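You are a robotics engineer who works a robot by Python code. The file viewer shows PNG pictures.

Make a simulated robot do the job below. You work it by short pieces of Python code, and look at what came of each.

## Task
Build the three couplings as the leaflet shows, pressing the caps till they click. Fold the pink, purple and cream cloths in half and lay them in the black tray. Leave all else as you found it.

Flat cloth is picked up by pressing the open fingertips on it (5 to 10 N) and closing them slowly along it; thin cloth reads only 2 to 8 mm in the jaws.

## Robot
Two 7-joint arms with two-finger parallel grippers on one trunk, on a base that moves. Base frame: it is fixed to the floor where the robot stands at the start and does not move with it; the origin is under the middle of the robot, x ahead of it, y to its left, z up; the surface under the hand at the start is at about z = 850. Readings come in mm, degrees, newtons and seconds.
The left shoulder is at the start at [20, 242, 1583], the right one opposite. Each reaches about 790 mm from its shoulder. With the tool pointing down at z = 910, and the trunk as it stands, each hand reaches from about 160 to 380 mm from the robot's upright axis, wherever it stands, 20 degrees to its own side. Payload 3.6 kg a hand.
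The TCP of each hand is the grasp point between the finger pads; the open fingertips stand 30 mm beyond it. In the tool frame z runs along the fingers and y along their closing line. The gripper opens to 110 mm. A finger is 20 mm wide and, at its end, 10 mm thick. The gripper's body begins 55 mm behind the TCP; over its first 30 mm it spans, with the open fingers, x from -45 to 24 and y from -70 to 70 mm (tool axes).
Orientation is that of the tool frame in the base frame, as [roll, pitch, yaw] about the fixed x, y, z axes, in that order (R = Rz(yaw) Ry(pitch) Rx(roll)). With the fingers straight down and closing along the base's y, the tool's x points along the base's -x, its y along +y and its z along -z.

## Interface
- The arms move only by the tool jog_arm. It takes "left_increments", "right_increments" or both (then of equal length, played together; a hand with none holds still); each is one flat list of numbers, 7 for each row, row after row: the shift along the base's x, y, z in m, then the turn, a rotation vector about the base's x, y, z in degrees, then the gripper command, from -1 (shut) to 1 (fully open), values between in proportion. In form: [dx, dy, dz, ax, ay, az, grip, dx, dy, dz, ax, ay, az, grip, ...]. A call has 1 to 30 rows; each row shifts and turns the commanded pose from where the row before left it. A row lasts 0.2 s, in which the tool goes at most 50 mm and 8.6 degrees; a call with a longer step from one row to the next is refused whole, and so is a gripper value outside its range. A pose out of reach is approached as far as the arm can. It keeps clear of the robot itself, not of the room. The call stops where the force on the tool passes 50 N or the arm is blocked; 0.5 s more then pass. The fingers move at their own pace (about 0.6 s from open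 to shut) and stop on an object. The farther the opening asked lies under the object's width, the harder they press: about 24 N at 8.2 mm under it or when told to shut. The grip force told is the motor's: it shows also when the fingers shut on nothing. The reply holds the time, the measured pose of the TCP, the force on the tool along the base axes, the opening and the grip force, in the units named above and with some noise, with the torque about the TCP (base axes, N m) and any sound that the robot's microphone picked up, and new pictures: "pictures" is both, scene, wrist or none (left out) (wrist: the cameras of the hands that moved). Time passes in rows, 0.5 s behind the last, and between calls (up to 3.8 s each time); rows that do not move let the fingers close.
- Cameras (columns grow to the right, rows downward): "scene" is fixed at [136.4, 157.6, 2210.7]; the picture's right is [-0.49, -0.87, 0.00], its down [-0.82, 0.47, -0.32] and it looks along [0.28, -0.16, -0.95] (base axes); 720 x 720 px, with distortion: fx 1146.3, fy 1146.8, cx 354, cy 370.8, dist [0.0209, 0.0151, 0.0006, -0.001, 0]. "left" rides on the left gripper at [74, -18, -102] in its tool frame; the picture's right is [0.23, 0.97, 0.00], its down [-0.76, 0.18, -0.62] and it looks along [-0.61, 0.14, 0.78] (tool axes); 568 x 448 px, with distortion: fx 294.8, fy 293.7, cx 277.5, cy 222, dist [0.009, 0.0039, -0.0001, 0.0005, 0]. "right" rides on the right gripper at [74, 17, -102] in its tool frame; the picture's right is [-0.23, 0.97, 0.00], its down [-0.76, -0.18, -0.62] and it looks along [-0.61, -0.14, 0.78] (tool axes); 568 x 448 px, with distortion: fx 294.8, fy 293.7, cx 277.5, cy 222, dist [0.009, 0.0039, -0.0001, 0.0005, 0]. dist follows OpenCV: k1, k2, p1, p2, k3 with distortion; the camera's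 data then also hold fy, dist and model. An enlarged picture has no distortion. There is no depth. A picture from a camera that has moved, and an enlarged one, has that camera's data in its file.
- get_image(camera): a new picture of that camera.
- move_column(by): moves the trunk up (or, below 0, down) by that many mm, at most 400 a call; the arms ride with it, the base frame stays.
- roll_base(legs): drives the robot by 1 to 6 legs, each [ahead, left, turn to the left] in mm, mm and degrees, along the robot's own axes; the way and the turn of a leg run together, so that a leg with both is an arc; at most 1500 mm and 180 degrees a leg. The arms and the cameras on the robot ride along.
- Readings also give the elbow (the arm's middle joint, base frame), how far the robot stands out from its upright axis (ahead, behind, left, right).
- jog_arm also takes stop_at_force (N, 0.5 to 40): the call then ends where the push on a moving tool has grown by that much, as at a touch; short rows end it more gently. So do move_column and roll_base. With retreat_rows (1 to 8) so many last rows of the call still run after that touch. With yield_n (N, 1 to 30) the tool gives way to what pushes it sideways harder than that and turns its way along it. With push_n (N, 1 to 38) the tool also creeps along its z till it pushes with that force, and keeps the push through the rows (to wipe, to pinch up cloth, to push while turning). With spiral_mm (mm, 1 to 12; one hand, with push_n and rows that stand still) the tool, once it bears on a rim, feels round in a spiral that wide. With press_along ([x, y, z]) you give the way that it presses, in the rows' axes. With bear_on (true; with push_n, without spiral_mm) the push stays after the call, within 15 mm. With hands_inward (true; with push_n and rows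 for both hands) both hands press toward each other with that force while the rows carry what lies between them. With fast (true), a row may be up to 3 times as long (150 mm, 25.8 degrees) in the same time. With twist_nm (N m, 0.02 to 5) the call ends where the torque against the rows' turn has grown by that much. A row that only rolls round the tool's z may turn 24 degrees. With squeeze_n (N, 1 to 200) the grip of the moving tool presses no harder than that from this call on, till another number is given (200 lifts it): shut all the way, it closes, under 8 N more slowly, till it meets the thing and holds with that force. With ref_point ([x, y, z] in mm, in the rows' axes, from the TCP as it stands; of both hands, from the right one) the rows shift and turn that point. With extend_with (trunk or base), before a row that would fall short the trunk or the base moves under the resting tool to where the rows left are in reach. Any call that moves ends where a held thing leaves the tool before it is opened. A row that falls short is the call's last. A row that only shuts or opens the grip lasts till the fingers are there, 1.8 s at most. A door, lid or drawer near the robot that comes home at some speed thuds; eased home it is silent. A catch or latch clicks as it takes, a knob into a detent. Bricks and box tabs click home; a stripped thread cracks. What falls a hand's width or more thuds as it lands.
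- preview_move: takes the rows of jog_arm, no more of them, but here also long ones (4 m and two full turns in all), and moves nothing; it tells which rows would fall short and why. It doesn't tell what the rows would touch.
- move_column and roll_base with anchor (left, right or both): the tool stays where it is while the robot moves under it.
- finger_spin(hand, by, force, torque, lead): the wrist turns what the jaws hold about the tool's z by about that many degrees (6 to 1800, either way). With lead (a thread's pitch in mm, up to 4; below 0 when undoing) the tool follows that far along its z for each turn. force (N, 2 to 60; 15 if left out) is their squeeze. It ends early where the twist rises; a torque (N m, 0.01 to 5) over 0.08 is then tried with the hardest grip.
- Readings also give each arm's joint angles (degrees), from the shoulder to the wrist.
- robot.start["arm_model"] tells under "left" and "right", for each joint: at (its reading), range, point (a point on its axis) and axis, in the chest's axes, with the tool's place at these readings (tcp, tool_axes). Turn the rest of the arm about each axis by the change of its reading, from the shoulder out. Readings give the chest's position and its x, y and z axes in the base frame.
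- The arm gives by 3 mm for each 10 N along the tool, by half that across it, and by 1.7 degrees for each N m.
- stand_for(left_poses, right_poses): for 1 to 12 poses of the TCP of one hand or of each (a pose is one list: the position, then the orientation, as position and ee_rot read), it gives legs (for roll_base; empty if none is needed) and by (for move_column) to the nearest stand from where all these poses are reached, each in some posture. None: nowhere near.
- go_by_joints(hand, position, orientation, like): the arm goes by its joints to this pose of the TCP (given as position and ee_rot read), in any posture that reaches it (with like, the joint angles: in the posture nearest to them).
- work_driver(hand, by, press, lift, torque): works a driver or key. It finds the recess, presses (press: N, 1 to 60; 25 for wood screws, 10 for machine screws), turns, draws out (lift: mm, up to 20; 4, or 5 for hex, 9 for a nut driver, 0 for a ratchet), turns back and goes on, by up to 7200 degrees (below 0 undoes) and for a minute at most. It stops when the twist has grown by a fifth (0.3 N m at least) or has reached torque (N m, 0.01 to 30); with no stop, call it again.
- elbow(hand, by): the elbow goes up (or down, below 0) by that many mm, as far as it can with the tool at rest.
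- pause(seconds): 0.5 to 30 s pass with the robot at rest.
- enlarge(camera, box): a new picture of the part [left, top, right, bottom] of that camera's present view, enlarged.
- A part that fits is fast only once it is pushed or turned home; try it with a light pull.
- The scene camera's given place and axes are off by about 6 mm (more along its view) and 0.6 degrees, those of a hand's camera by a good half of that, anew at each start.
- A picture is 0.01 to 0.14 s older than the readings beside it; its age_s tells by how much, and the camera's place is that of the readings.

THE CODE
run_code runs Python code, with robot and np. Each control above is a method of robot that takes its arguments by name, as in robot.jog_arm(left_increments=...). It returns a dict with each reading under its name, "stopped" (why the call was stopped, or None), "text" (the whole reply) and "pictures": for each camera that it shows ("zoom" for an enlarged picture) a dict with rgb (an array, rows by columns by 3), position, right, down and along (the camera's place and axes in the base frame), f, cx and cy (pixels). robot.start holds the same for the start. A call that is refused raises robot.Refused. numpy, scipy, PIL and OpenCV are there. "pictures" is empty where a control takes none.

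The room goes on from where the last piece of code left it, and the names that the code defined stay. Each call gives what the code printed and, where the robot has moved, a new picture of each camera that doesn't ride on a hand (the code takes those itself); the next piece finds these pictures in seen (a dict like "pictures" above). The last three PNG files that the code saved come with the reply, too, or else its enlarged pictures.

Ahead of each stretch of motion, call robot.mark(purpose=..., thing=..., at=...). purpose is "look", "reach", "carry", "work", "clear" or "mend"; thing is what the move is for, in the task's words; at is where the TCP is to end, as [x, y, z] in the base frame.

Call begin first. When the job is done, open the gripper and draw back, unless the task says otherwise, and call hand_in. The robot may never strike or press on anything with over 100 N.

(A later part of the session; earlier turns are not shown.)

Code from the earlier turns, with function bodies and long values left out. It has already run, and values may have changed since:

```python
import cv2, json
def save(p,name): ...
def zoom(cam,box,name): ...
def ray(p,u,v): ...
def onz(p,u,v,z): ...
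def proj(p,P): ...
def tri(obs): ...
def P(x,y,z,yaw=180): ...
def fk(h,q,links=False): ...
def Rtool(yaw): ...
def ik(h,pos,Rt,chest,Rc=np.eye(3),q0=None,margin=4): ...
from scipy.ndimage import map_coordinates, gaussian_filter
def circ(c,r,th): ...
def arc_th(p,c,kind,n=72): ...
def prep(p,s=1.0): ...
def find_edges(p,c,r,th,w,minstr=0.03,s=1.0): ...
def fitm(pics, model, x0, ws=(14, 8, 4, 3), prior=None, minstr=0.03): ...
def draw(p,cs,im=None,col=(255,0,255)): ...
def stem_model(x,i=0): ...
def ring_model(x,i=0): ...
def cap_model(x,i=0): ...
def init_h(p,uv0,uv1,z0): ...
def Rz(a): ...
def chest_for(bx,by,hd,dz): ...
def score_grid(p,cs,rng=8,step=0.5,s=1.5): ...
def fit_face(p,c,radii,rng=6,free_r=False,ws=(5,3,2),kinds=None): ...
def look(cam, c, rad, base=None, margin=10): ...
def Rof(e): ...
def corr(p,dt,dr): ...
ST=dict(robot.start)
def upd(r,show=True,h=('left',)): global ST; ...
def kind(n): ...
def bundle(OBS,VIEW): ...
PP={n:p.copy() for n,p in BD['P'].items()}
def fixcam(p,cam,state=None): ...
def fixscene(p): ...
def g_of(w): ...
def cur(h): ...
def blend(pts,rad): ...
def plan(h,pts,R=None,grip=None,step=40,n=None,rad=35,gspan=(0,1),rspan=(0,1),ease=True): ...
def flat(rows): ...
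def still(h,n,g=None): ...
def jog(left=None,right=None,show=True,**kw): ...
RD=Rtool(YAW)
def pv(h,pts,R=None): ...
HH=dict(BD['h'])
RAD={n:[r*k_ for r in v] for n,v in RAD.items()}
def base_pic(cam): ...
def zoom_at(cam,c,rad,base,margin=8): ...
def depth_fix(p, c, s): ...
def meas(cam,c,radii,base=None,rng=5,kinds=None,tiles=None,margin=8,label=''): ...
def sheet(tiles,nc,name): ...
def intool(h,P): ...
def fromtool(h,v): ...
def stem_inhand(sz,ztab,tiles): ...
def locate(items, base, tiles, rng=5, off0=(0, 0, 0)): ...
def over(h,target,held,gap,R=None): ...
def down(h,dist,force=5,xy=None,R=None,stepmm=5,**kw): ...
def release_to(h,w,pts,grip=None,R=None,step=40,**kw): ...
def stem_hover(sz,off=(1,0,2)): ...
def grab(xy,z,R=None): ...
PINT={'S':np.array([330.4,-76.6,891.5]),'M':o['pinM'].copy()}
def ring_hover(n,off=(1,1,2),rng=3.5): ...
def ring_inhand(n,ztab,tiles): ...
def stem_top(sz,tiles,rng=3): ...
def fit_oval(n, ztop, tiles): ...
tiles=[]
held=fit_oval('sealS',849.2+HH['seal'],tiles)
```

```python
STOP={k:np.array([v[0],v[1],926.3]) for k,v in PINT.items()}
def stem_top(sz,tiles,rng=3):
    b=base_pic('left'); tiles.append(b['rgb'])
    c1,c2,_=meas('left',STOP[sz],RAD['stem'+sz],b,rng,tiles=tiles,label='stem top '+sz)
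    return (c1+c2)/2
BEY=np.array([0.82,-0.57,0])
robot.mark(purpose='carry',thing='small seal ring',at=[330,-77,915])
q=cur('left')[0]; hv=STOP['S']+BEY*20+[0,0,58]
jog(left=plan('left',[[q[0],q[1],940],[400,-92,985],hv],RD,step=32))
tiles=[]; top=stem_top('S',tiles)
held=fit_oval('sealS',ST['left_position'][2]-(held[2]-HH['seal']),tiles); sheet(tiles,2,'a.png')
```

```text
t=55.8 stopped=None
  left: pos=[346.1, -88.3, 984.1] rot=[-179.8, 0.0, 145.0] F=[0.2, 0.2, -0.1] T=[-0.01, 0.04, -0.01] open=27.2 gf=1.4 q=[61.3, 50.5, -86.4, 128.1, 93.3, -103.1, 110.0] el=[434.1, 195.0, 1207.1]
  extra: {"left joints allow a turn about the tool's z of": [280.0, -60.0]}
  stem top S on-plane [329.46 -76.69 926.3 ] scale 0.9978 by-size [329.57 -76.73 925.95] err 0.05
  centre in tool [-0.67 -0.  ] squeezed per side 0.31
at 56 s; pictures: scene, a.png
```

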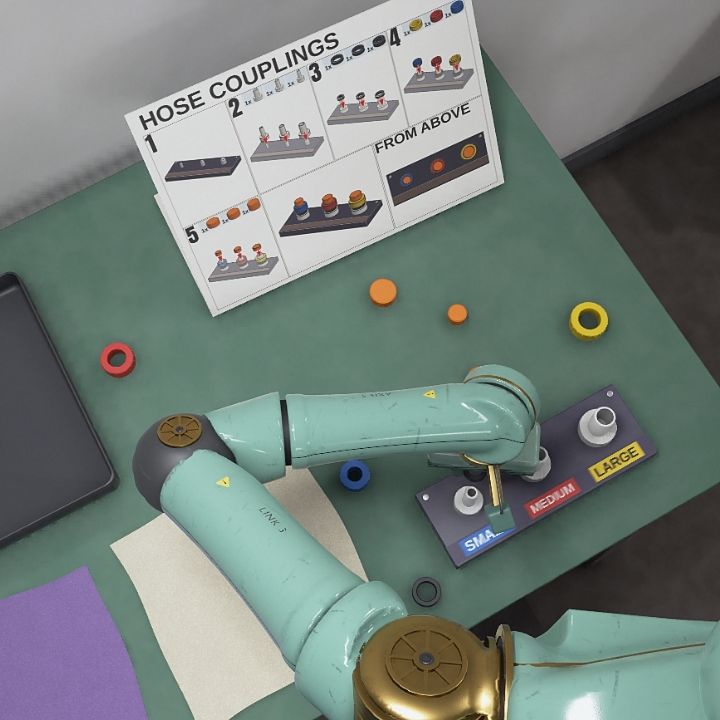

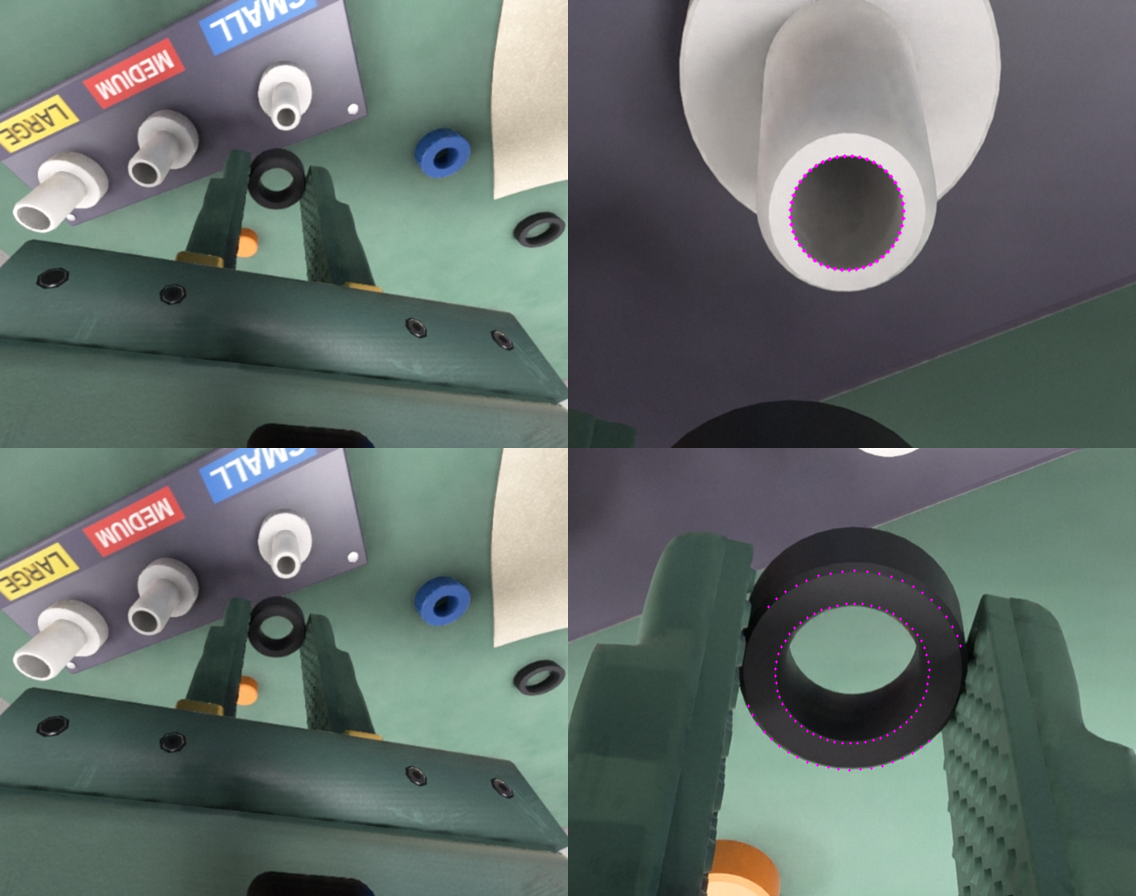

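```python
tg=over('left',top,held,6); print(tg)
jog(left=plan('left',[tg+[0,0,8],tg],RD,step=15),show=False)
r=down('left',16,3,tg[:2],RD,stepmm=4)
tiles=[]; h2=fit_oval('sealS',ST['left_position'][2]-(held[2]-HH['seal']),tiles); sheet(tiles,2,'a.png')
```

```text
[328.96 -76.32 964.02]
t=58.1 stopped=None
  left: pos=[328.9, -76.4, 948.1] rot=[179.7, -0.2, 144.9] F=[0.4, -0.9, -0.1] T=[0.13, 0.05, -0.01] open=27.9 gf=3.2 q=[55.9, 50.0, -88.8, 127.6, 85.1, -100.3, 110.1] el=[424.1, 198.9, 1187.0]
  extra: {"left joints allow a turn about the tool's z of": [280.0, -60.0]}
  centre in tool [-0.73 -0.11] squeezed per side 0.04
at 58 s; pictures: scene, a.png
```

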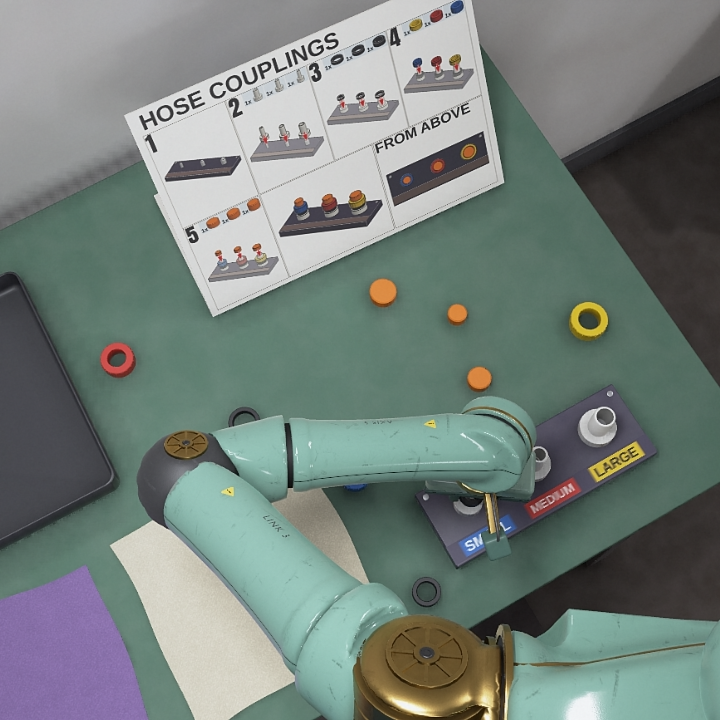

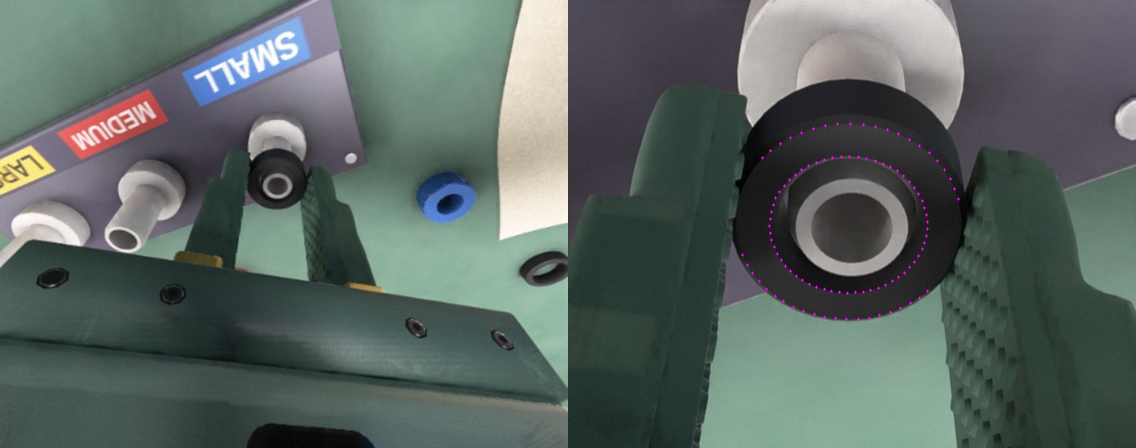

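```python
r=down('left',33.5,4,tg[:2],RD,stepmm=5)
tiles=[]; h2=fit_oval('sealS',ST['left_position'][2]-(held[2]-HH['seal']),tiles); sheet(tiles,2,'a.png')
print('ring bottom',ST['left_position'][2]-held[2],'flange top',top[2]-HH['stem']+HH['flange'])
```

```text
t=60.3 stopped=stopped in row 7 (left hand): the force on the tool changed by as much as was asked; the commanded pose now lies on the row's line, as far along as the tool got
  left: pos=[328.8, -76.2, 916.1] rot=[-180.0, 0.3, 144.9] F=[-0.4, -0.1, 0.5] T=[0.02, -0.05, 0.0] open=28.2 gf=3.1 q=[51.6, 48.9, -89.3, 123.5, 78.5, -95.6, 106.4] el=[415.0, 199.9, 1172.0]
  extra: {"left joints allow a turn about the tool's z of": [280.0, -60.0], 'stopped in row 7 (left hand)': "the force on the tool changed by as much as was asked; the commanded pose now lies on the row's line, as far along as the tool got"}
  centre in tool [-0.88 -0.  ] squeezed per side -0.01
ring bottom 884.2 flange top 883.1193490977746
at 60 s; pictures: scene, a.png
```

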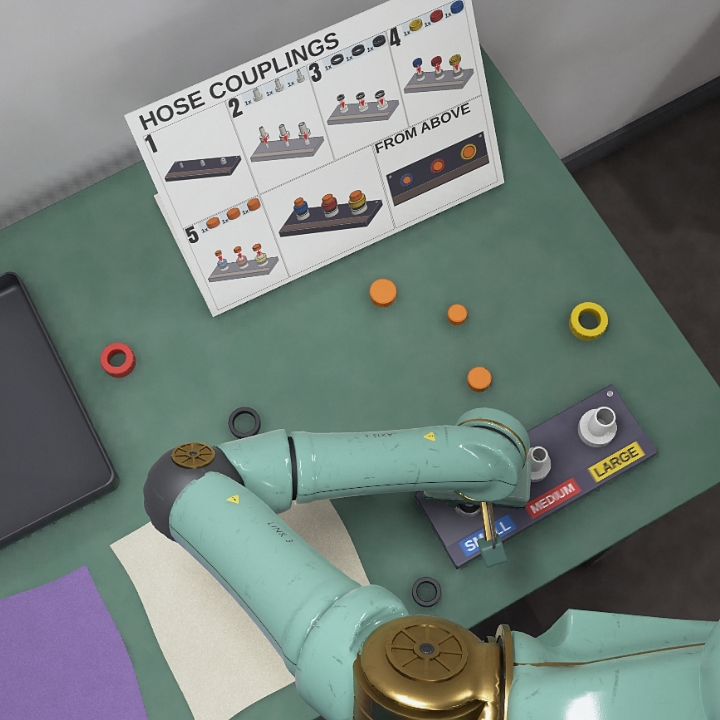

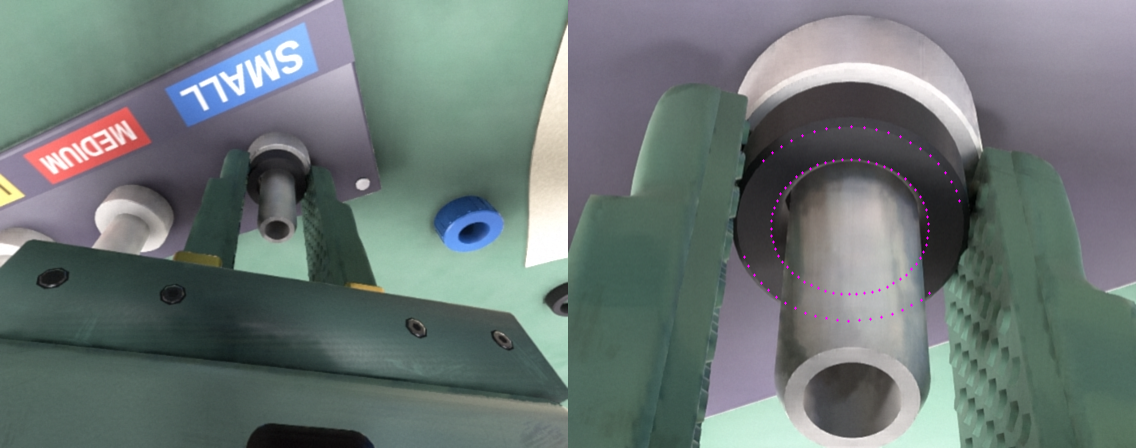

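```python
print(pv('left',[[329,-76,928],[302,-57,928],[280,-15,918],[265,19,906],[265,19,895],[265,19,881]],RD))
print(ST['chest position'],ST['chest axes'])
chn=np.array(ST['chest position']); Rcn=np.array(ST['chest axes']).T
for z in (915,905,895,881):
    q,e=ik('left',[265,19,z],RD,chn,Rcn,ST['left_joint angles'],margin=0); print(z,q,e,Rcn@fk('left',q,True)[2][3]+chn)
print(Rcn@fk('left',ST['left_joint angles'])[0]+chn,ST['left_position'])
```

```text
every row is in reach
[-2.1, -77.2, 1324.0] [[0.8209, -0.5682, -0.0572], [0.5694, 0.8221, 0.0062], [0.0435, -0.0376, 0.9983]]
915 [ 41.39  59.85 -95.64 141.2   63.06 -97.57 116.97] 0.000139152751395238 [ 401.31  265.22 1172.68]
905 [ 40.44  59.32 -95.93 139.42  61.3  -95.95 115.93] 0.0001437353833431721 [ 399.42  264.46 1168.93]
895 [ 39.56  58.75 -96.21 137.6   59.63 -94.33 114.94] 0.000149521270878785 [ 397.58  263.5  1165.19]
881 [ 38.42  57.9  -96.59 134.99  57.44 -92.04 113.62] 0.00015879934678261382 [ 395.07  261.82 1159.94]
[339.08 -70.35 909.88] [328.8, -76.2, 916.1]
at 60 s; pictures: scene
```

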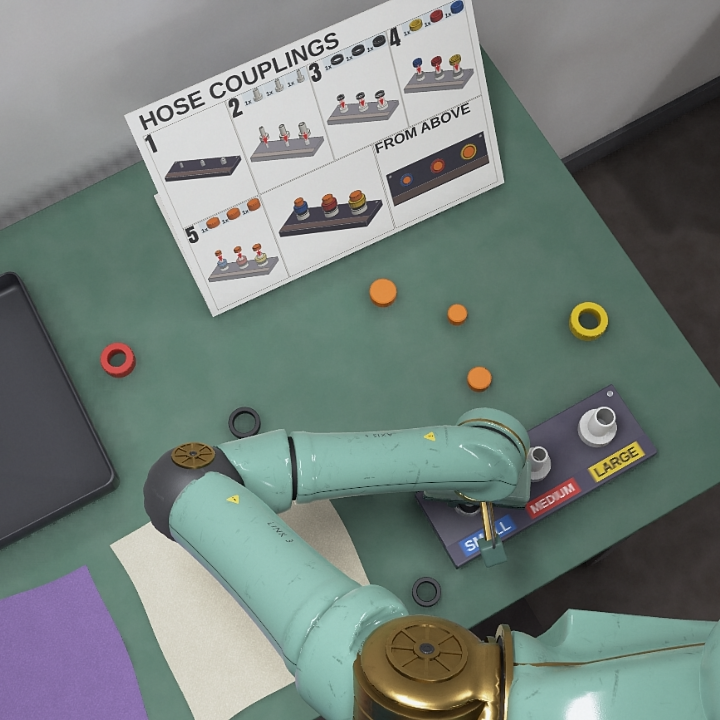

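```python
robot.mark(purpose='clear',thing='small seal ring',at=[302,-57,930])
jog(left=still('left',1,g_of(52)),show=False)
robot.mark(purpose='reach',thing='medium seal ring',at=[265,19,881])
jog(left=plan('left',[[329,-76,930],[300,-56,930],[278,-10,918],[265,19,904]],RD,rad=12,step=25))
c1,c2,zt=ring_hover('sealM',(3,0,2))
```

```text
t=62.7 stopped=None
  left: pos=[264.7, 19.7, 904.1] rot=[-179.6, -0.1, 145.3] F=[-0.2, -0.1, -0.3] T=[0.01, -0.02, 0.0] open=52.4 gf=0.0 q=[40.3, 61.8, -95.4, 137.7, 60.2, -90.6, 111.2] el=[385.0, 276.0, 1182.0]
  extra: {"left joints allow a turn about the tool's z of": [300.0, -60.0]}
  sealM on-plane [265.21  17.67 859.54] scale 0.9993 by-size [265.26  17.65 859.44] err 0.34
  table 849.1382646200165
at 63 s; pictures: scene, a.png
```

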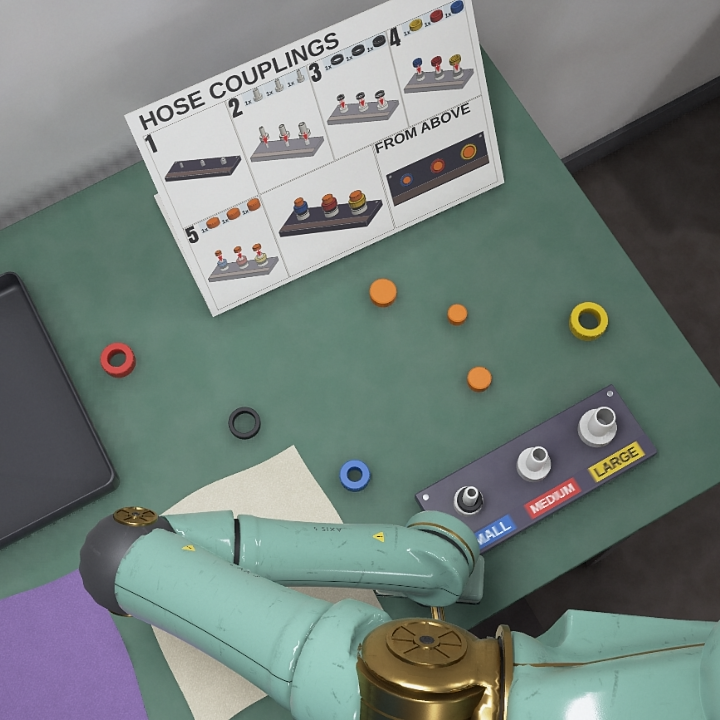

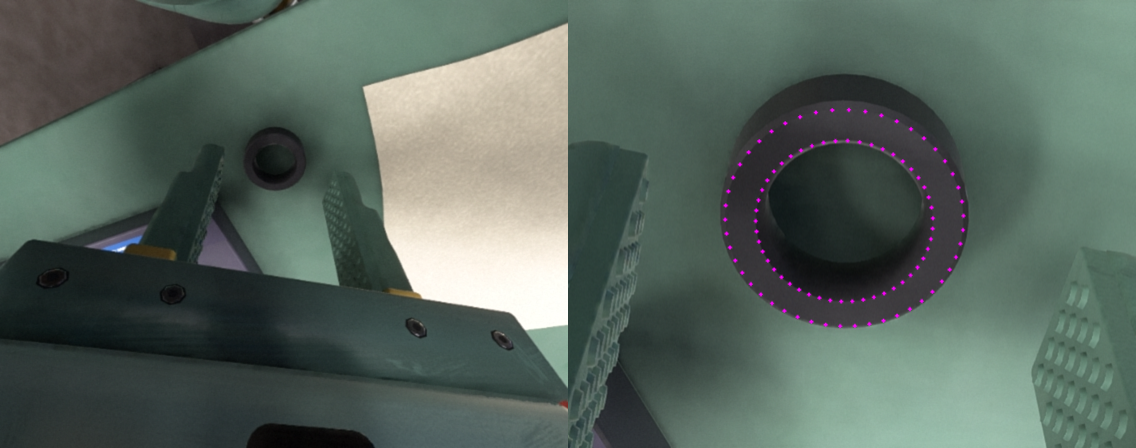

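```python
def grab_soft(xy,z,sq):
    jog(left=plan('left',[[xy[0],xy[1],z]],RD,step=20)+still('left',1),show=False)
    return jog(left=still('left',2,-1),squeeze_n=sq)
grab_soft(c1[:2],881.0,1.3)
tiles=[]; held=fit_oval('sealM',849.2+HH['seal'],tiles); print(held); sheet(tiles,2,'a.png')
hv=STOP['M']+BEY*22+[0,0,58]
print(pv('left',[[266,17,903],[300,0,935],[330,-20,965],[348,-60,984],hv],RD))
```

```text
t=65.7 stopped=None
  left: pos=[264.8, 17.7, 881.1] rot=[179.6, 0.0, 144.8] F=[-0.2, 0.0, -0.1] T=[0.0, -0.03, 0.0] open=30.3 gf=3.0 q=[38.4, 59.3, -95.9, 133.3, 57.5, -88.9, 109.9] el=[382.0, 269.1, 1169.9]
  extra: {'left_mean force': [-0.01, -0.04, 0.18], 'right_mean force': [0.02, 0.04, 0.01], "left joints allow a turn about the tool's z of": [300.0, -70.0]}
  centre in tool [ 0.52 -0.01] squeezed per side 1.06
[ 0.52 -0.01 31.9 ]
every row is in reach
at 66 s; pictures: scene, a.png
```

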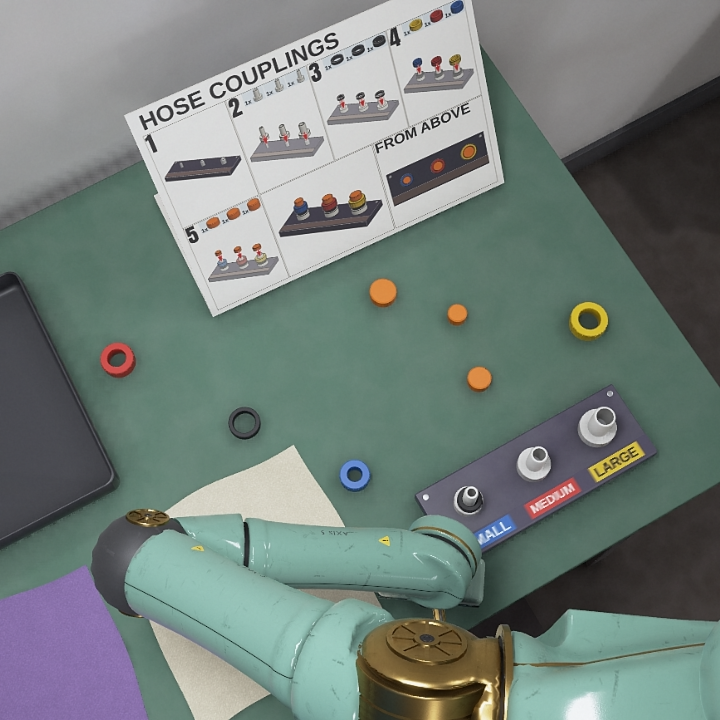

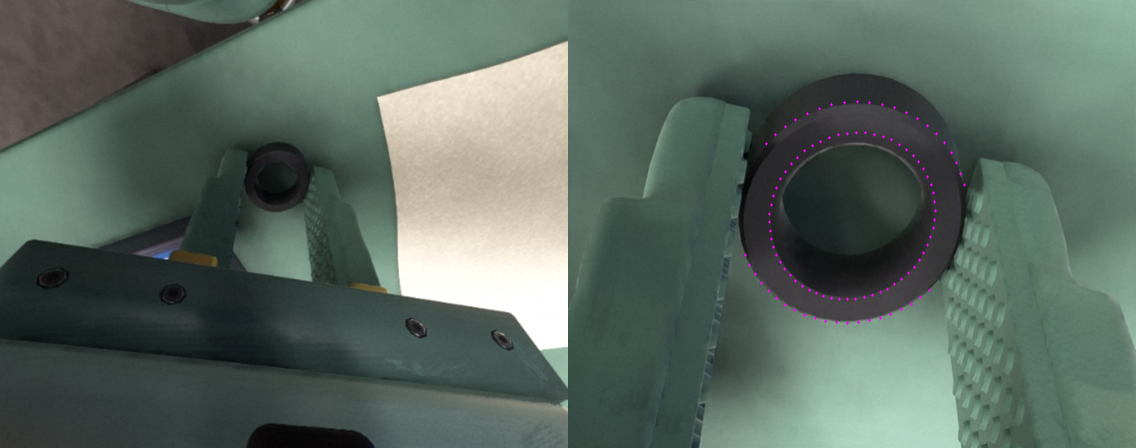

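```python
robot.mark(purpose='mend',thing='medium seal ring',at=[265,18,881])
jog(left=still('left',1,g_of(33.4)),show=False)
jog(left=still('left',1,-1),squeeze_n=1.3)
def fit_oval(n,ztop,tiles):
    b=base_pic('left'); tiles.append(b['rgb']); p0,Rt=cur('left')
    c=fromtool('left',[0,0,p0[2]-ztop]); p=zoom_at('left',c,RAD[n][-1],b)
    ri,ro=RAD[n]; th=np.radians(np.r_[np.arange(-60,61,6),np.arange(120,241,6)]); tha=np.radians(np.arange(0,360,6))
    def pts(x,r,t):
        v=np.stack([x[0]+(r+x[2]*0.35)*np.cos(t),x[1]+(r-x[2])*np.sin(t),np.full_like(t,p0[2]-ztop)],1); return p0+v@Rt.T
    g=prep(p,1.2); gx=np.gradient(g,axis=1); gy=np.gradient(g,axis=0)
    def sc(x):
        tot=[]
        for r,t in ((ri,tha),(ro,th)):
            uv=proj(p,pts(x,r,t)); d=proj(p,pts(x,r,t+1e-3))-uv; nn=np.stack([d[:,1],-d[:,0]],1); nn/=np.linalg.norm(nn,axis=1)[:,None]
            co=[uv[:,1]-.5,uv[:,0]-.5]
            v=np.stack([map_coordinates(gx[...,i],co,order=1)*nn[:,0]+map_coordinates(gy[...,i],co,order=1)*nn[:,1] for i in range(3)],1)
            tot.append(np.sqrt(np.minimum(np.linalg.norm(v,axis=1),0.1)))
        return np.concatenate(tot).mean()
    from scipy.optimize import minimize
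    G=[(a,b_,c_) for a in np.arange(-2.4,2.5,0.2) for b_ in (-0.6,-0.3,0,0.3,0.6) for c_ in np.arange(0,1.6,0.3)]
    x=np.array(max(G,key=sc)); x=minimize(lambda x:-sc(x),x,method='Nelder-Mead',options=dict(initial_simplex=np.vstack([x,x+np.eye(3)*0.15]))).x
    im=(255*(p['rgb']/255.)**0.7).astype(np.uint8)
    for r,t in ((ri,tha),(ro,th)):
        for u,v in proj(p,pts(x,r,t)): cv2.circle(im,(int(u),int(v)),1,(255,0,255),-1)
    tiles.append(im); print('  centre in tool',x[:2],'squeezed per side',round(x[2],2))
    return np.array([x[0],x[1],p0[2]-ztop+HH['seal']])
tiles=[]; held=fit_oval('sealM',849.2+HH['seal'],tiles); print(held); sheet(tiles,2,'a.png')
```

```text
t=67.6 stopped=None
  left: pos=[265.1, 17.8, 881.0] rot=[179.7, -0.1, 144.7] F=[0.3, -0.2, -0.1] T=[0.02, 0.04, 0.0] open=29.2 gf=4.5 q=[38.4, 59.4, -95.8, 133.3, 57.5, -88.7, 109.6] el=[381.9, 269.0, 1169.9]
  extra: {'left_mean force': [0.11, -0.13, 0.28], 'right_mean force': [0.04, 0.04, 0.01], "left joints allow a turn about the tool's z of": [300.0, -70.0]}
  centre in tool [0.53 0.07] squeezed per side 1.89
[ 0.53  0.07 31.8 ]
at 68 s; pictures: scene, a.png
```

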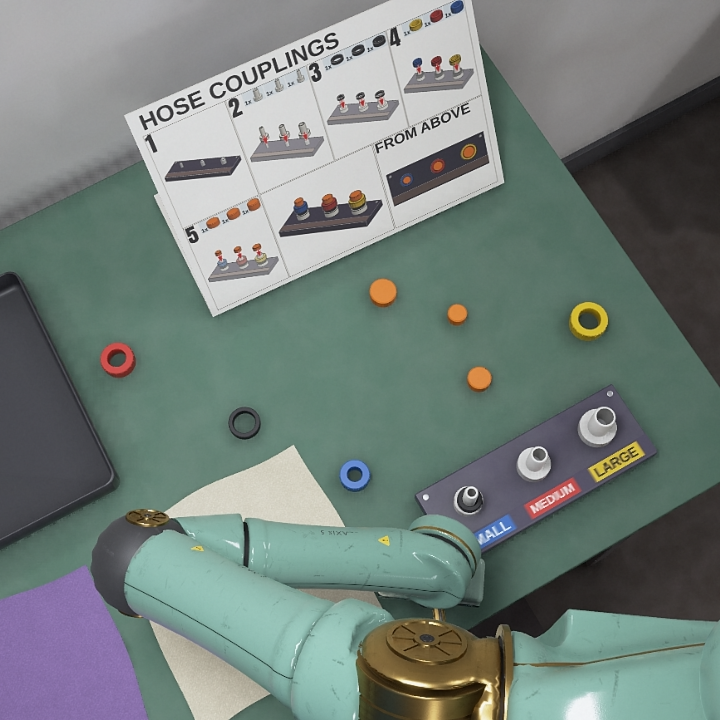

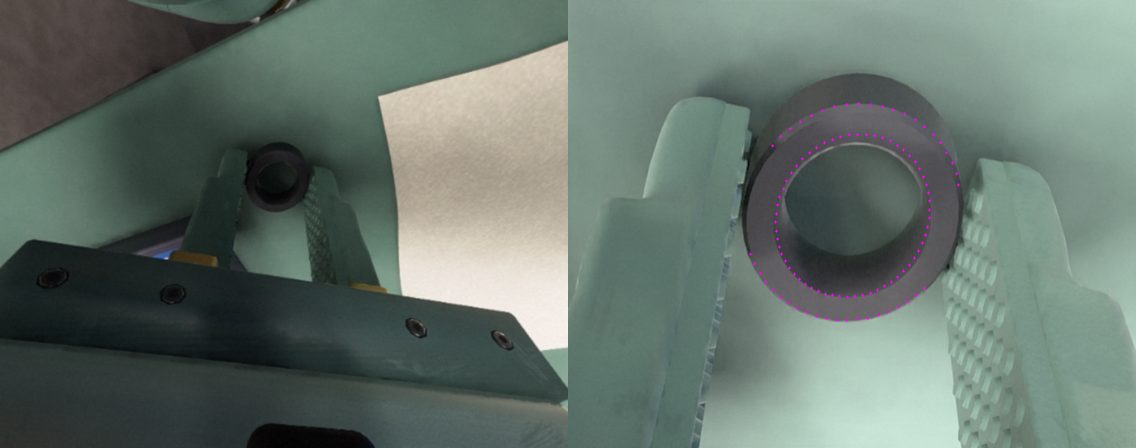

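```python
jog(left=still('left',1,g_of(32.2)),squeeze_n=3)
tiles=[]; held=fit_oval('sealM',849.2+HH['seal'],tiles); print(held); sheet(tiles,2,'a.png')
```

```text
t=68.2 stopped=None
  left: pos=[265.0, 17.5, 880.4] rot=[179.6, -0.1, 144.7] F=[0.5, 0.1, 0.2] T=[-0.02, 0.04, 0.01] open=32.3 gf=0.1 q=[38.4, 59.2, -95.8, 133.1, 57.5, -88.8, 109.7] el=[381.9, 269.0, 1169.9]
  extra: {'left_mean force': [0.3, -0.15, -0.02], 'right_mean force': [0.05, 0.04, 0.04], "left joints allow a turn about the tool's z of": [300.0, -70.0]}
  centre in tool [0.11 0.42] squeezed per side 0.73
[ 0.11  0.42 31.2 ]
at 68 s; pictures: scene, a.png
```

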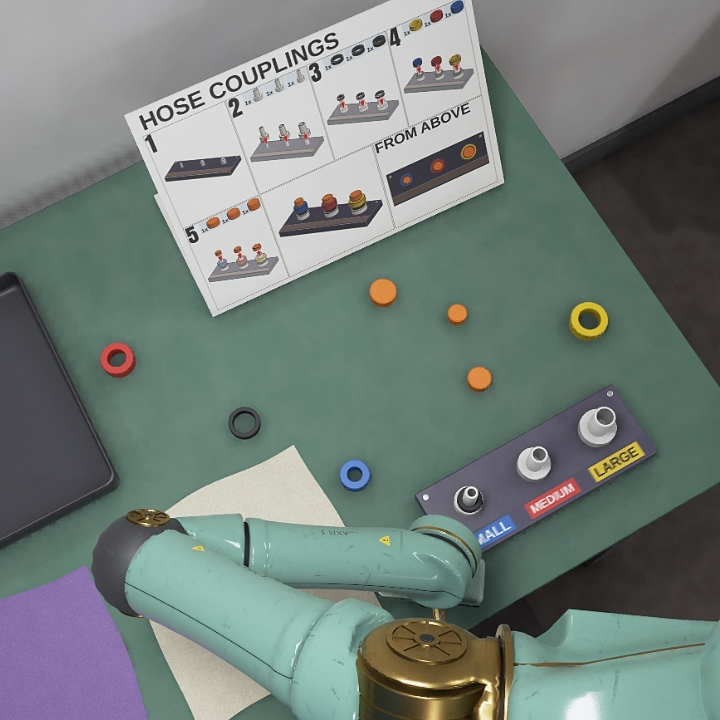

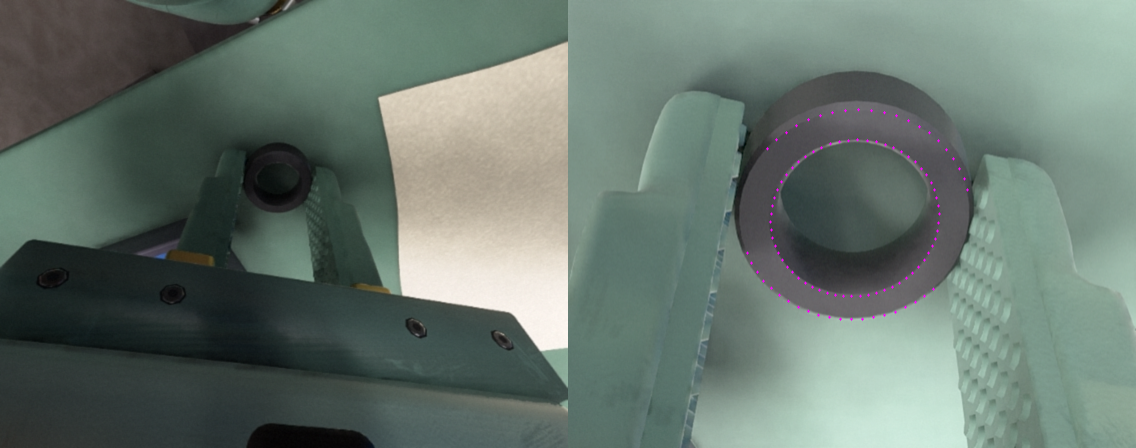

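```python
robot.mark(purpose='carry',thing='medium seal ring',at=[330,-167,915])
def dark_at(held,n):
    b=base_pic('left'); th=np.radians([0,30,-30,150,180,210]); r=np.mean(RAD[n])
    Q=[fromtool('left',[held[0]+r*np.cos(t),held[1]+r*np.sin(t),held[2]-HH['seal']]) for t in th]
    uv=proj(b,Q).astype(int); col=b['rgb'][uv[:,1],uv[:,0]].astype(float); print(col[:,1]-col[:,0])
    return np.all(col[:,1]-col[:,0]<8)
print(dark_at(held,'sealM'))
jog(left=plan('left',[[266,17,903]],RD,step=15))
assert dark_at(held,'sealM')
jog(left=plan('left',[[300,0,935],[330,-20,965],[348,-60,984],hv],RD,step=30))
tiles=[]; top=stem_top('M',tiles)
held=fit_oval('sealM',ST['left_position'][2]-(held[2]-HH['seal']),tiles); sheet(tiles,2,'a.png')
```

```text
[ 0.  0.  1. -1.  0. -2.]
True
t=69.2 stopped=None
  left: pos=[266.1, 17.6, 904.0] rot=[180.0, -0.1, 145.2] F=[-0.2, -0.3, -0.2] T=[0.04, -0.02, -0.02] open=32.6 gf=1.2 q=[40.0, 61.3, -94.7, 137.4, 60.9, -91.5, 111.2] el=[385.0, 274.0, 1180.1]
  extra: {"left joints allow a turn about the tool's z of": [300.0, -60.0]}
[-1. -1. -1.  1. -2. -2.]
t=72.0 stopped=None
  left: pos=[347.8, -179.9, 983.6] rot=[-179.9, 0.1, 145.4] F=[0.1, 0.2, 0.4] T=[-0.03, 0.02, -0.01] open=32.6 gf=0.6 q=[66.1, 33.9, -87.0, 113.1, 97.7, -105.5, 112.5] el=[440.0, 102.9, 1198.0]
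  extra: {"left joints allow a turn about the tool's z of": [290.0, -60.0]}
  stem top M on-plane [ 329.78 -167.83  926.3 ] scale 0.9992 by-size [ 329.82 -167.84  926.18] err 0.11
  centre in tool [ 0.25 -0.03] squeezed per side 0.69
at 72 s; pictures: scene, a.png
```

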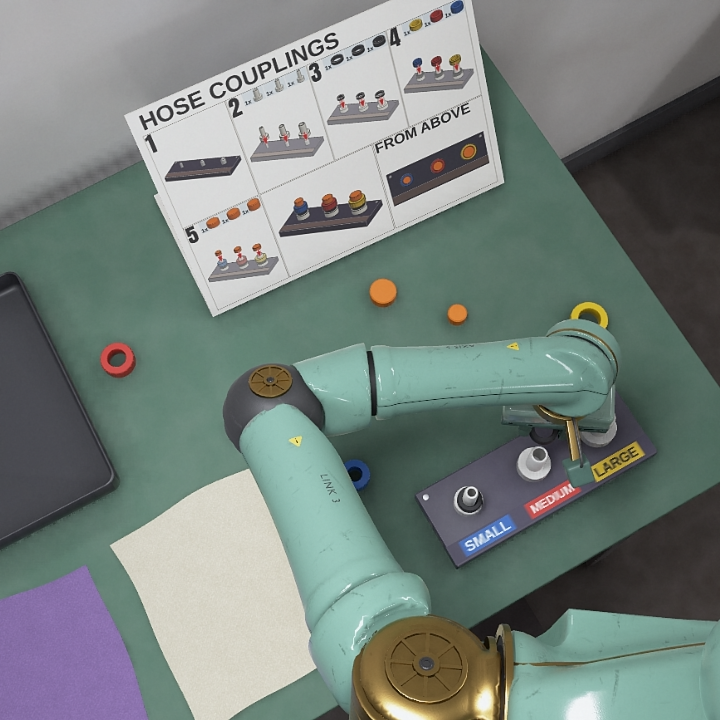

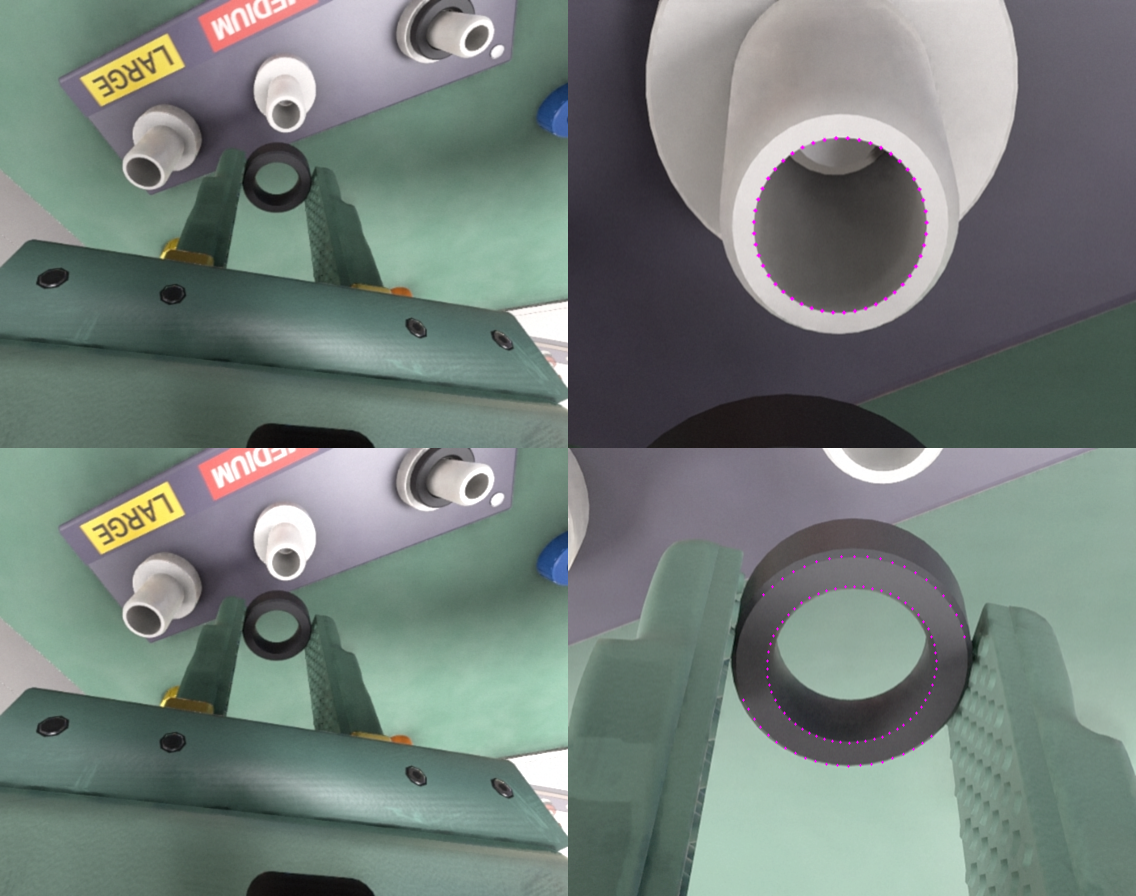

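```python
tg=over('left',top,held,6); print(tg)
jog(left=plan('left',[tg+[0,0,8],tg],RD,step=15),show=False)
r=down('left',16,3,tg[:2],RD,stepmm=4)
tiles=[]; h2=fit_oval('sealM',ST['left_position'][2]-(held[2]-HH['seal']),tiles); sheet(tiles,2,'a.png')
```

```text
[ 330.02 -167.95  963.44]
t=74.3 stopped=None
  left: pos=[329.8, -168.2, 946.9] rot=[180.0, 0.1, 144.9] F=[0.5, 0.0, 0.5] T=[0.04, 0.04, 0.0] open=33.3 gf=2.2 q=[61.1, 33.8, -89.1, 113.3, 90.4, -102.3, 112.1] el=[430.2, 109.1, 1175.8]
  extra: {"left joints allow a turn about the tool's z of": [280.0, -60.0]}
  centre in tool [-0.19 -0.13] squeezed per side 0.0
at 74 s; pictures: scene, a.png
```

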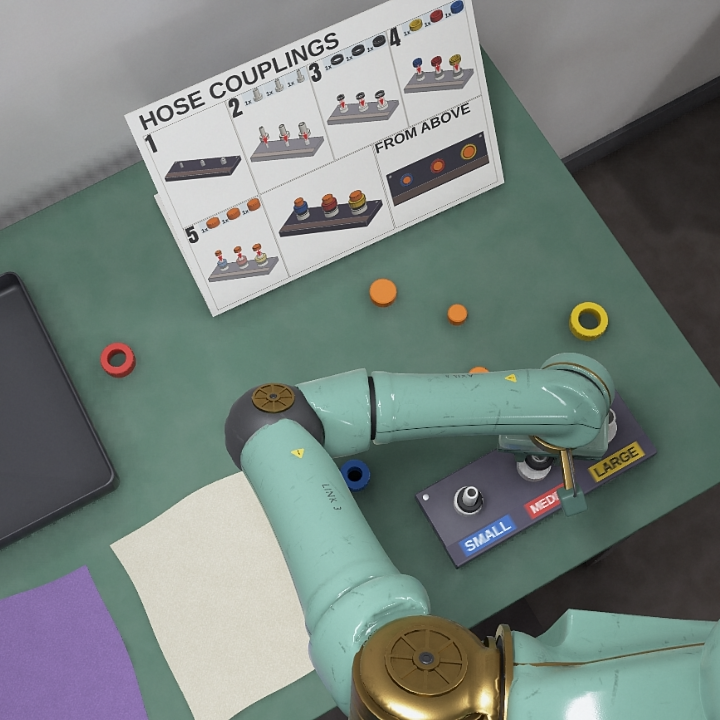

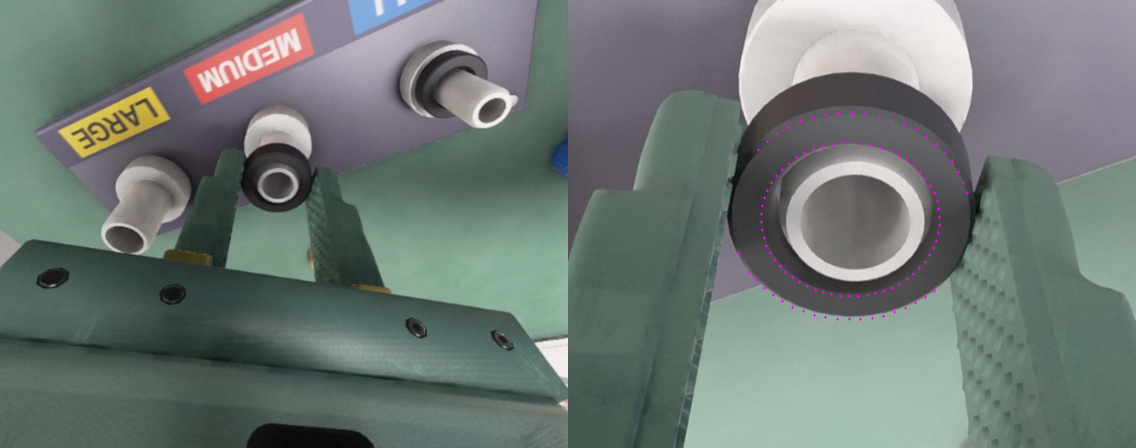

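```python
r=down('left',33.5,4,tg[:2],RD,stepmm=5)
tiles=[]; h2=fit_oval('sealM',ST['left_position'][2]-(held[2]-HH['seal']),tiles); sheet(tiles,2,'b.png')
bot=ST['left_position'][2]-held[2]; print('ring bottom',bot,'flange top',top[2]-HH['stem']+HH['flange'])
assert bot<885.5
robot.mark(purpose='clear',thing='medium seal ring',at=[330,-168,975])
jog(left=still('left',1,g_of(56)),show=False,squeeze_n=200)
robot.mark(purpose='reach',thing='large seal ring',at=[552,110,881])
p=PP['sealL']; q=cur('left')[0]
jog(left=plan('left',[[q[0],q[1],980],[p[0]-60,p[1]-75,960],[p[0],p[1]+1,908]],RD,rad=22))
c1,c2,zt=ring_hover('sealL',(0,1.5,2))
```

```text
t=76.5 stopped=stopped in row 7 (left hand): the force on the tool changed by as much as was asked; the commanded pose now lies on the row's line, as far along as the tool got
  left: pos=[329.9, -167.9, 916.3] rot=[-180.0, 0.1, 144.8] F=[0.5, -0.2, -0.4] T=[0.05, 0.04, 0.0] open=33.7 gf=3.4 q=[57.5, 32.8, -89.6, 109.3, 85.3, -98.7, 108.6] el=[421.0, 110.0, 1160.1]
  extra: {"left joints allow a turn about the tool's z of": [280.0, -60.0], 'stopped in row 7 (left hand)': "the force on the tool changed by as much as was asked; the commanded pose now lies on the row's line, as far along as the tool got"}
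  centre in tool [ 0.09 -0.33] squeezed per side 0.31
ring bottom 885.1 flange top 883.2345778011479
t=80.6 stopped=None
  left: pos=[551.7, 109.8, 908.0] rot=[-179.6, -0.1, 144.7] F=[-0.3, -0.2, -0.2] T=[0.04, -0.05, 0.0] open=55.4 gf=0.0 q=[49.8, 73.1, -78.7, 91.8, 95.9, -70.6, 39.8] el=[392.0, 307.1, 1244.1]
  extra: {"left joints allow a turn about the tool's z of": [210.0, -130.0]}
  sealL on-plane [551.79 109.81 859.54] scale 1.0095 by-size [551.15 110.08 860.93] err 0.39
  table 850.6196405837751
at 81 s; pictures: scene, b.png, a.png
```

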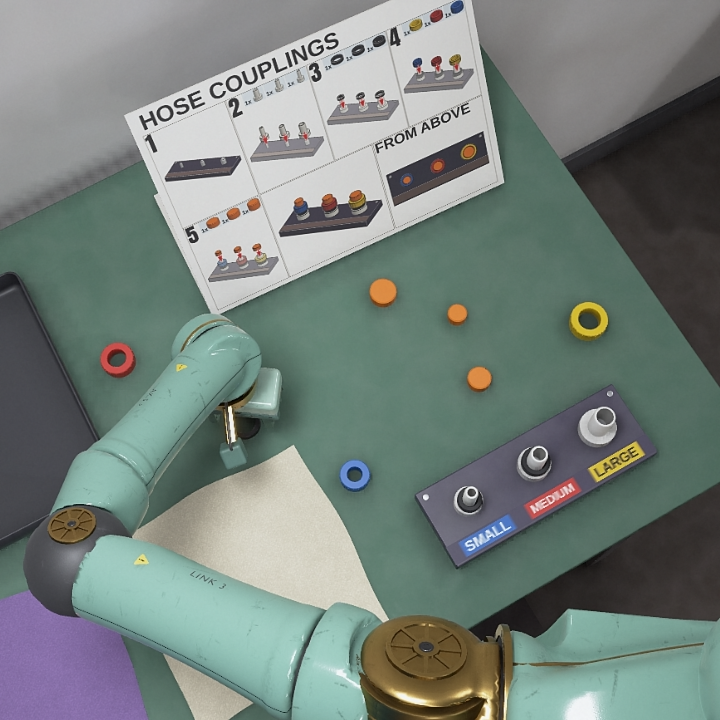

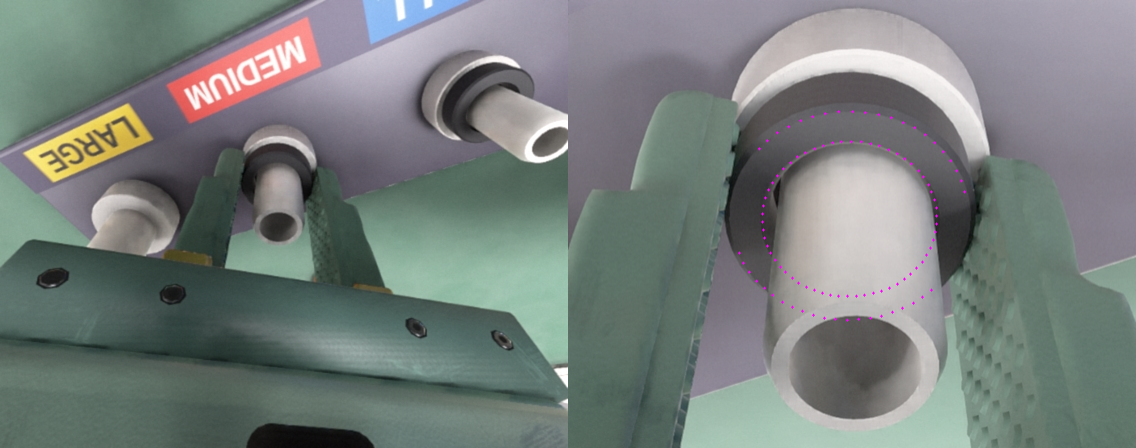

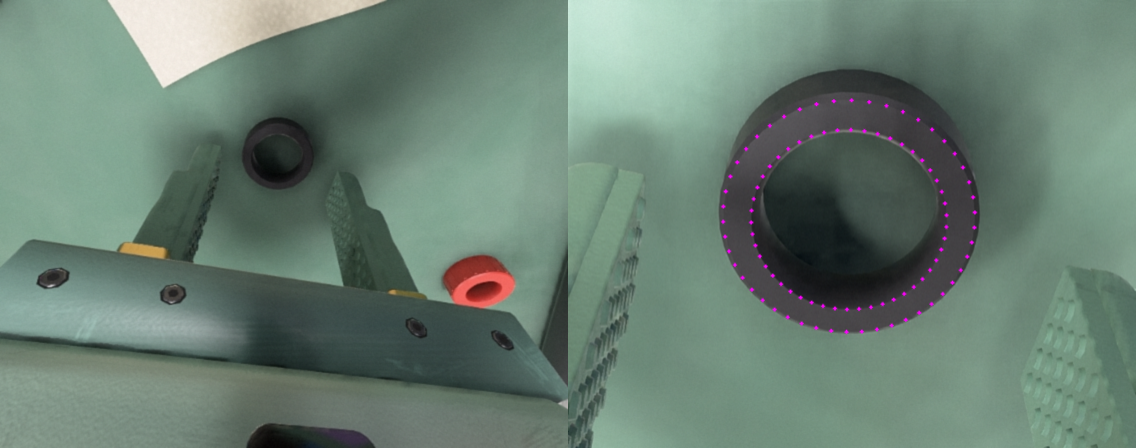

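```python
zt=850.0
jog(left=plan('left',[[551.5,109.9,881.8]],RD,step=20)+still('left',1),show=False)
jog(left=still('left',1,g_of(36.8)))
tiles=[]; held=fit_oval('sealL',zt+HH['seal'],tiles); print(held); sheet(tiles,2,'a.png')
```

```text
t=82.6 stopped=None
  left: pos=[551.2, 109.8, 881.7] rot=[179.5, 0.2, 145.2] F=[0.1, 0.1, 1.0] T=[-0.01, 0.08, 0.0] open=37.1 gf=1.7 q=[47.5, 70.3, -79.3, 88.3, 92.5, -67.0, 39.5] el=[393.0, 298.0, 1230.9]
  extra: {'left_mean force': [0.29, 0.08, 0.67], 'right_mean force': [-0.01, 0.07, -0.12], "left joints allow a turn about the tool's z of": [210.0, -130.0]}
  centre in tool [-0.16 -0.04] squeezed per side 0.68
[-0.16 -0.04 31.7 ]
at 83 s; pictures: scene, a.png
```

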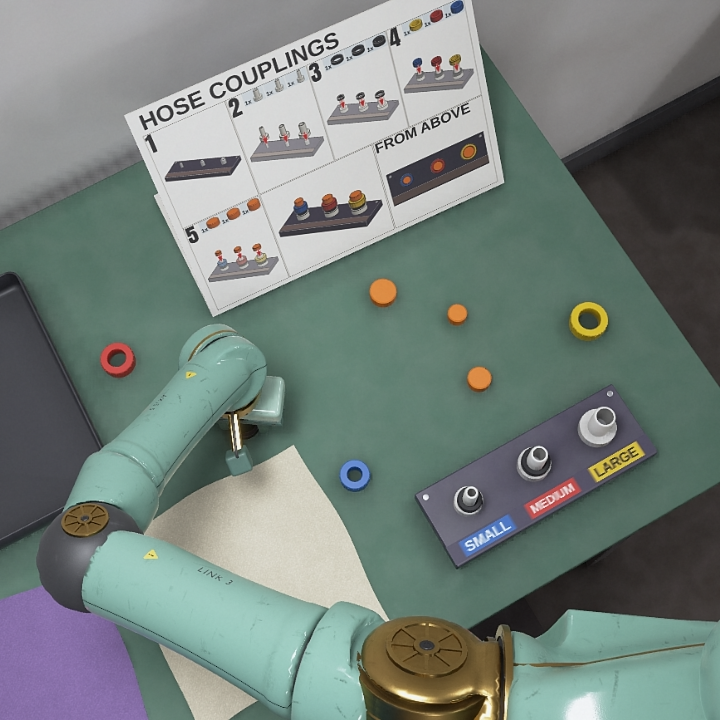

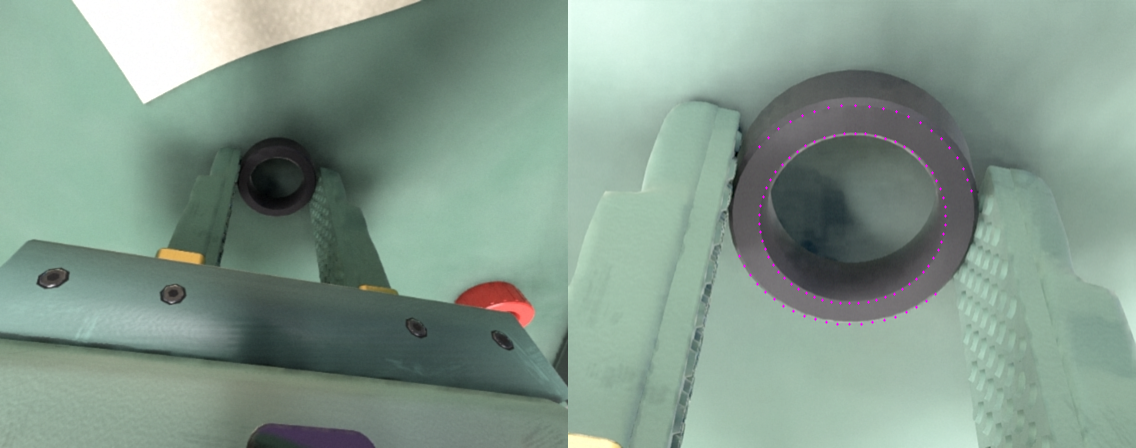

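```python
robot.mark(purpose='carry',thing='large seal ring',at=[330,-257,915])
hv=STOP['L']+BEY*24+[0,0,58]; q=cur('left')[0]
jog(left=plan('left',[[q[0],q[1],940],[440,-110,985],hv],RD,step=34))
tiles=[]; top=stem_top('L',tiles)
held=fit_oval('sealL',ST['left_position'][2]-(held[2]-HH['seal']),tiles); sheet(tiles,2,'b.png')
assert dark_at(held,'sealL') and np.abs(held[:2]).max()<1 and np.linalg.norm(top[:2]-STOP['L'][:2])<2
tg=over('left',top,held,6); print(tg)
jog(left=plan('left',[tg+[0,0,8],tg],RD,step=15),show=False)
r=down('left',16,3,tg[:2],RD,stepmm=4)
tiles=[]; h2=fit_oval('sealL',ST['left_position'][2]-(held[2]-HH['seal']),tiles); sheet(tiles,2,'a.png')
```

```text
t=87.6 stopped=None
  left: pos=[350.2, -270.8, 984.2] rot=[-179.9, -0.2, 145.0] F=[0.2, -0.2, -0.3] T=[0.04, 0.02, -0.01] open=36.7 gf=1.0 q=[70.4, 18.2, -87.8, 93.3, 100.8, -103.7, 107.6] el=[424.1, 16.1, 1203.9]
  extra: {"left joints allow a turn about the tool's z of": [280.0, -70.0]}
  stem top L on-plane [ 330.25 -257.52  926.3 ] scale 0.9968 by-size [ 330.4  -257.57  925.8 ] err 0.10
  centre in tool [0.04 0.05] squeezed per side 0.92
[-3. -1. -1. -2. -5. -3.]
[ 330.33 -257.6   963.75]
t=89.9 stopped=None
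  left: pos=[329.7, -257.4, 946.7] rot=[-180.0, 0.2, 145.0] F=[-0.3, -0.4, -0.1] T=[0.07, -0.05, 0.0] open=37.7 gf=3.2 q=[66.0, 18.5, -90.2, 95.2, 94.1, -100.3, 108.9] el=[416.1, 24.0, 1181.2]
  extra: {"left joints allow a turn about the tool's z of": [280.0, -60.0]}
  centre in tool [-0.32 -0.27] squeezed per side 0.3
at 90 s; pictures: scene, b.png, a.png
```

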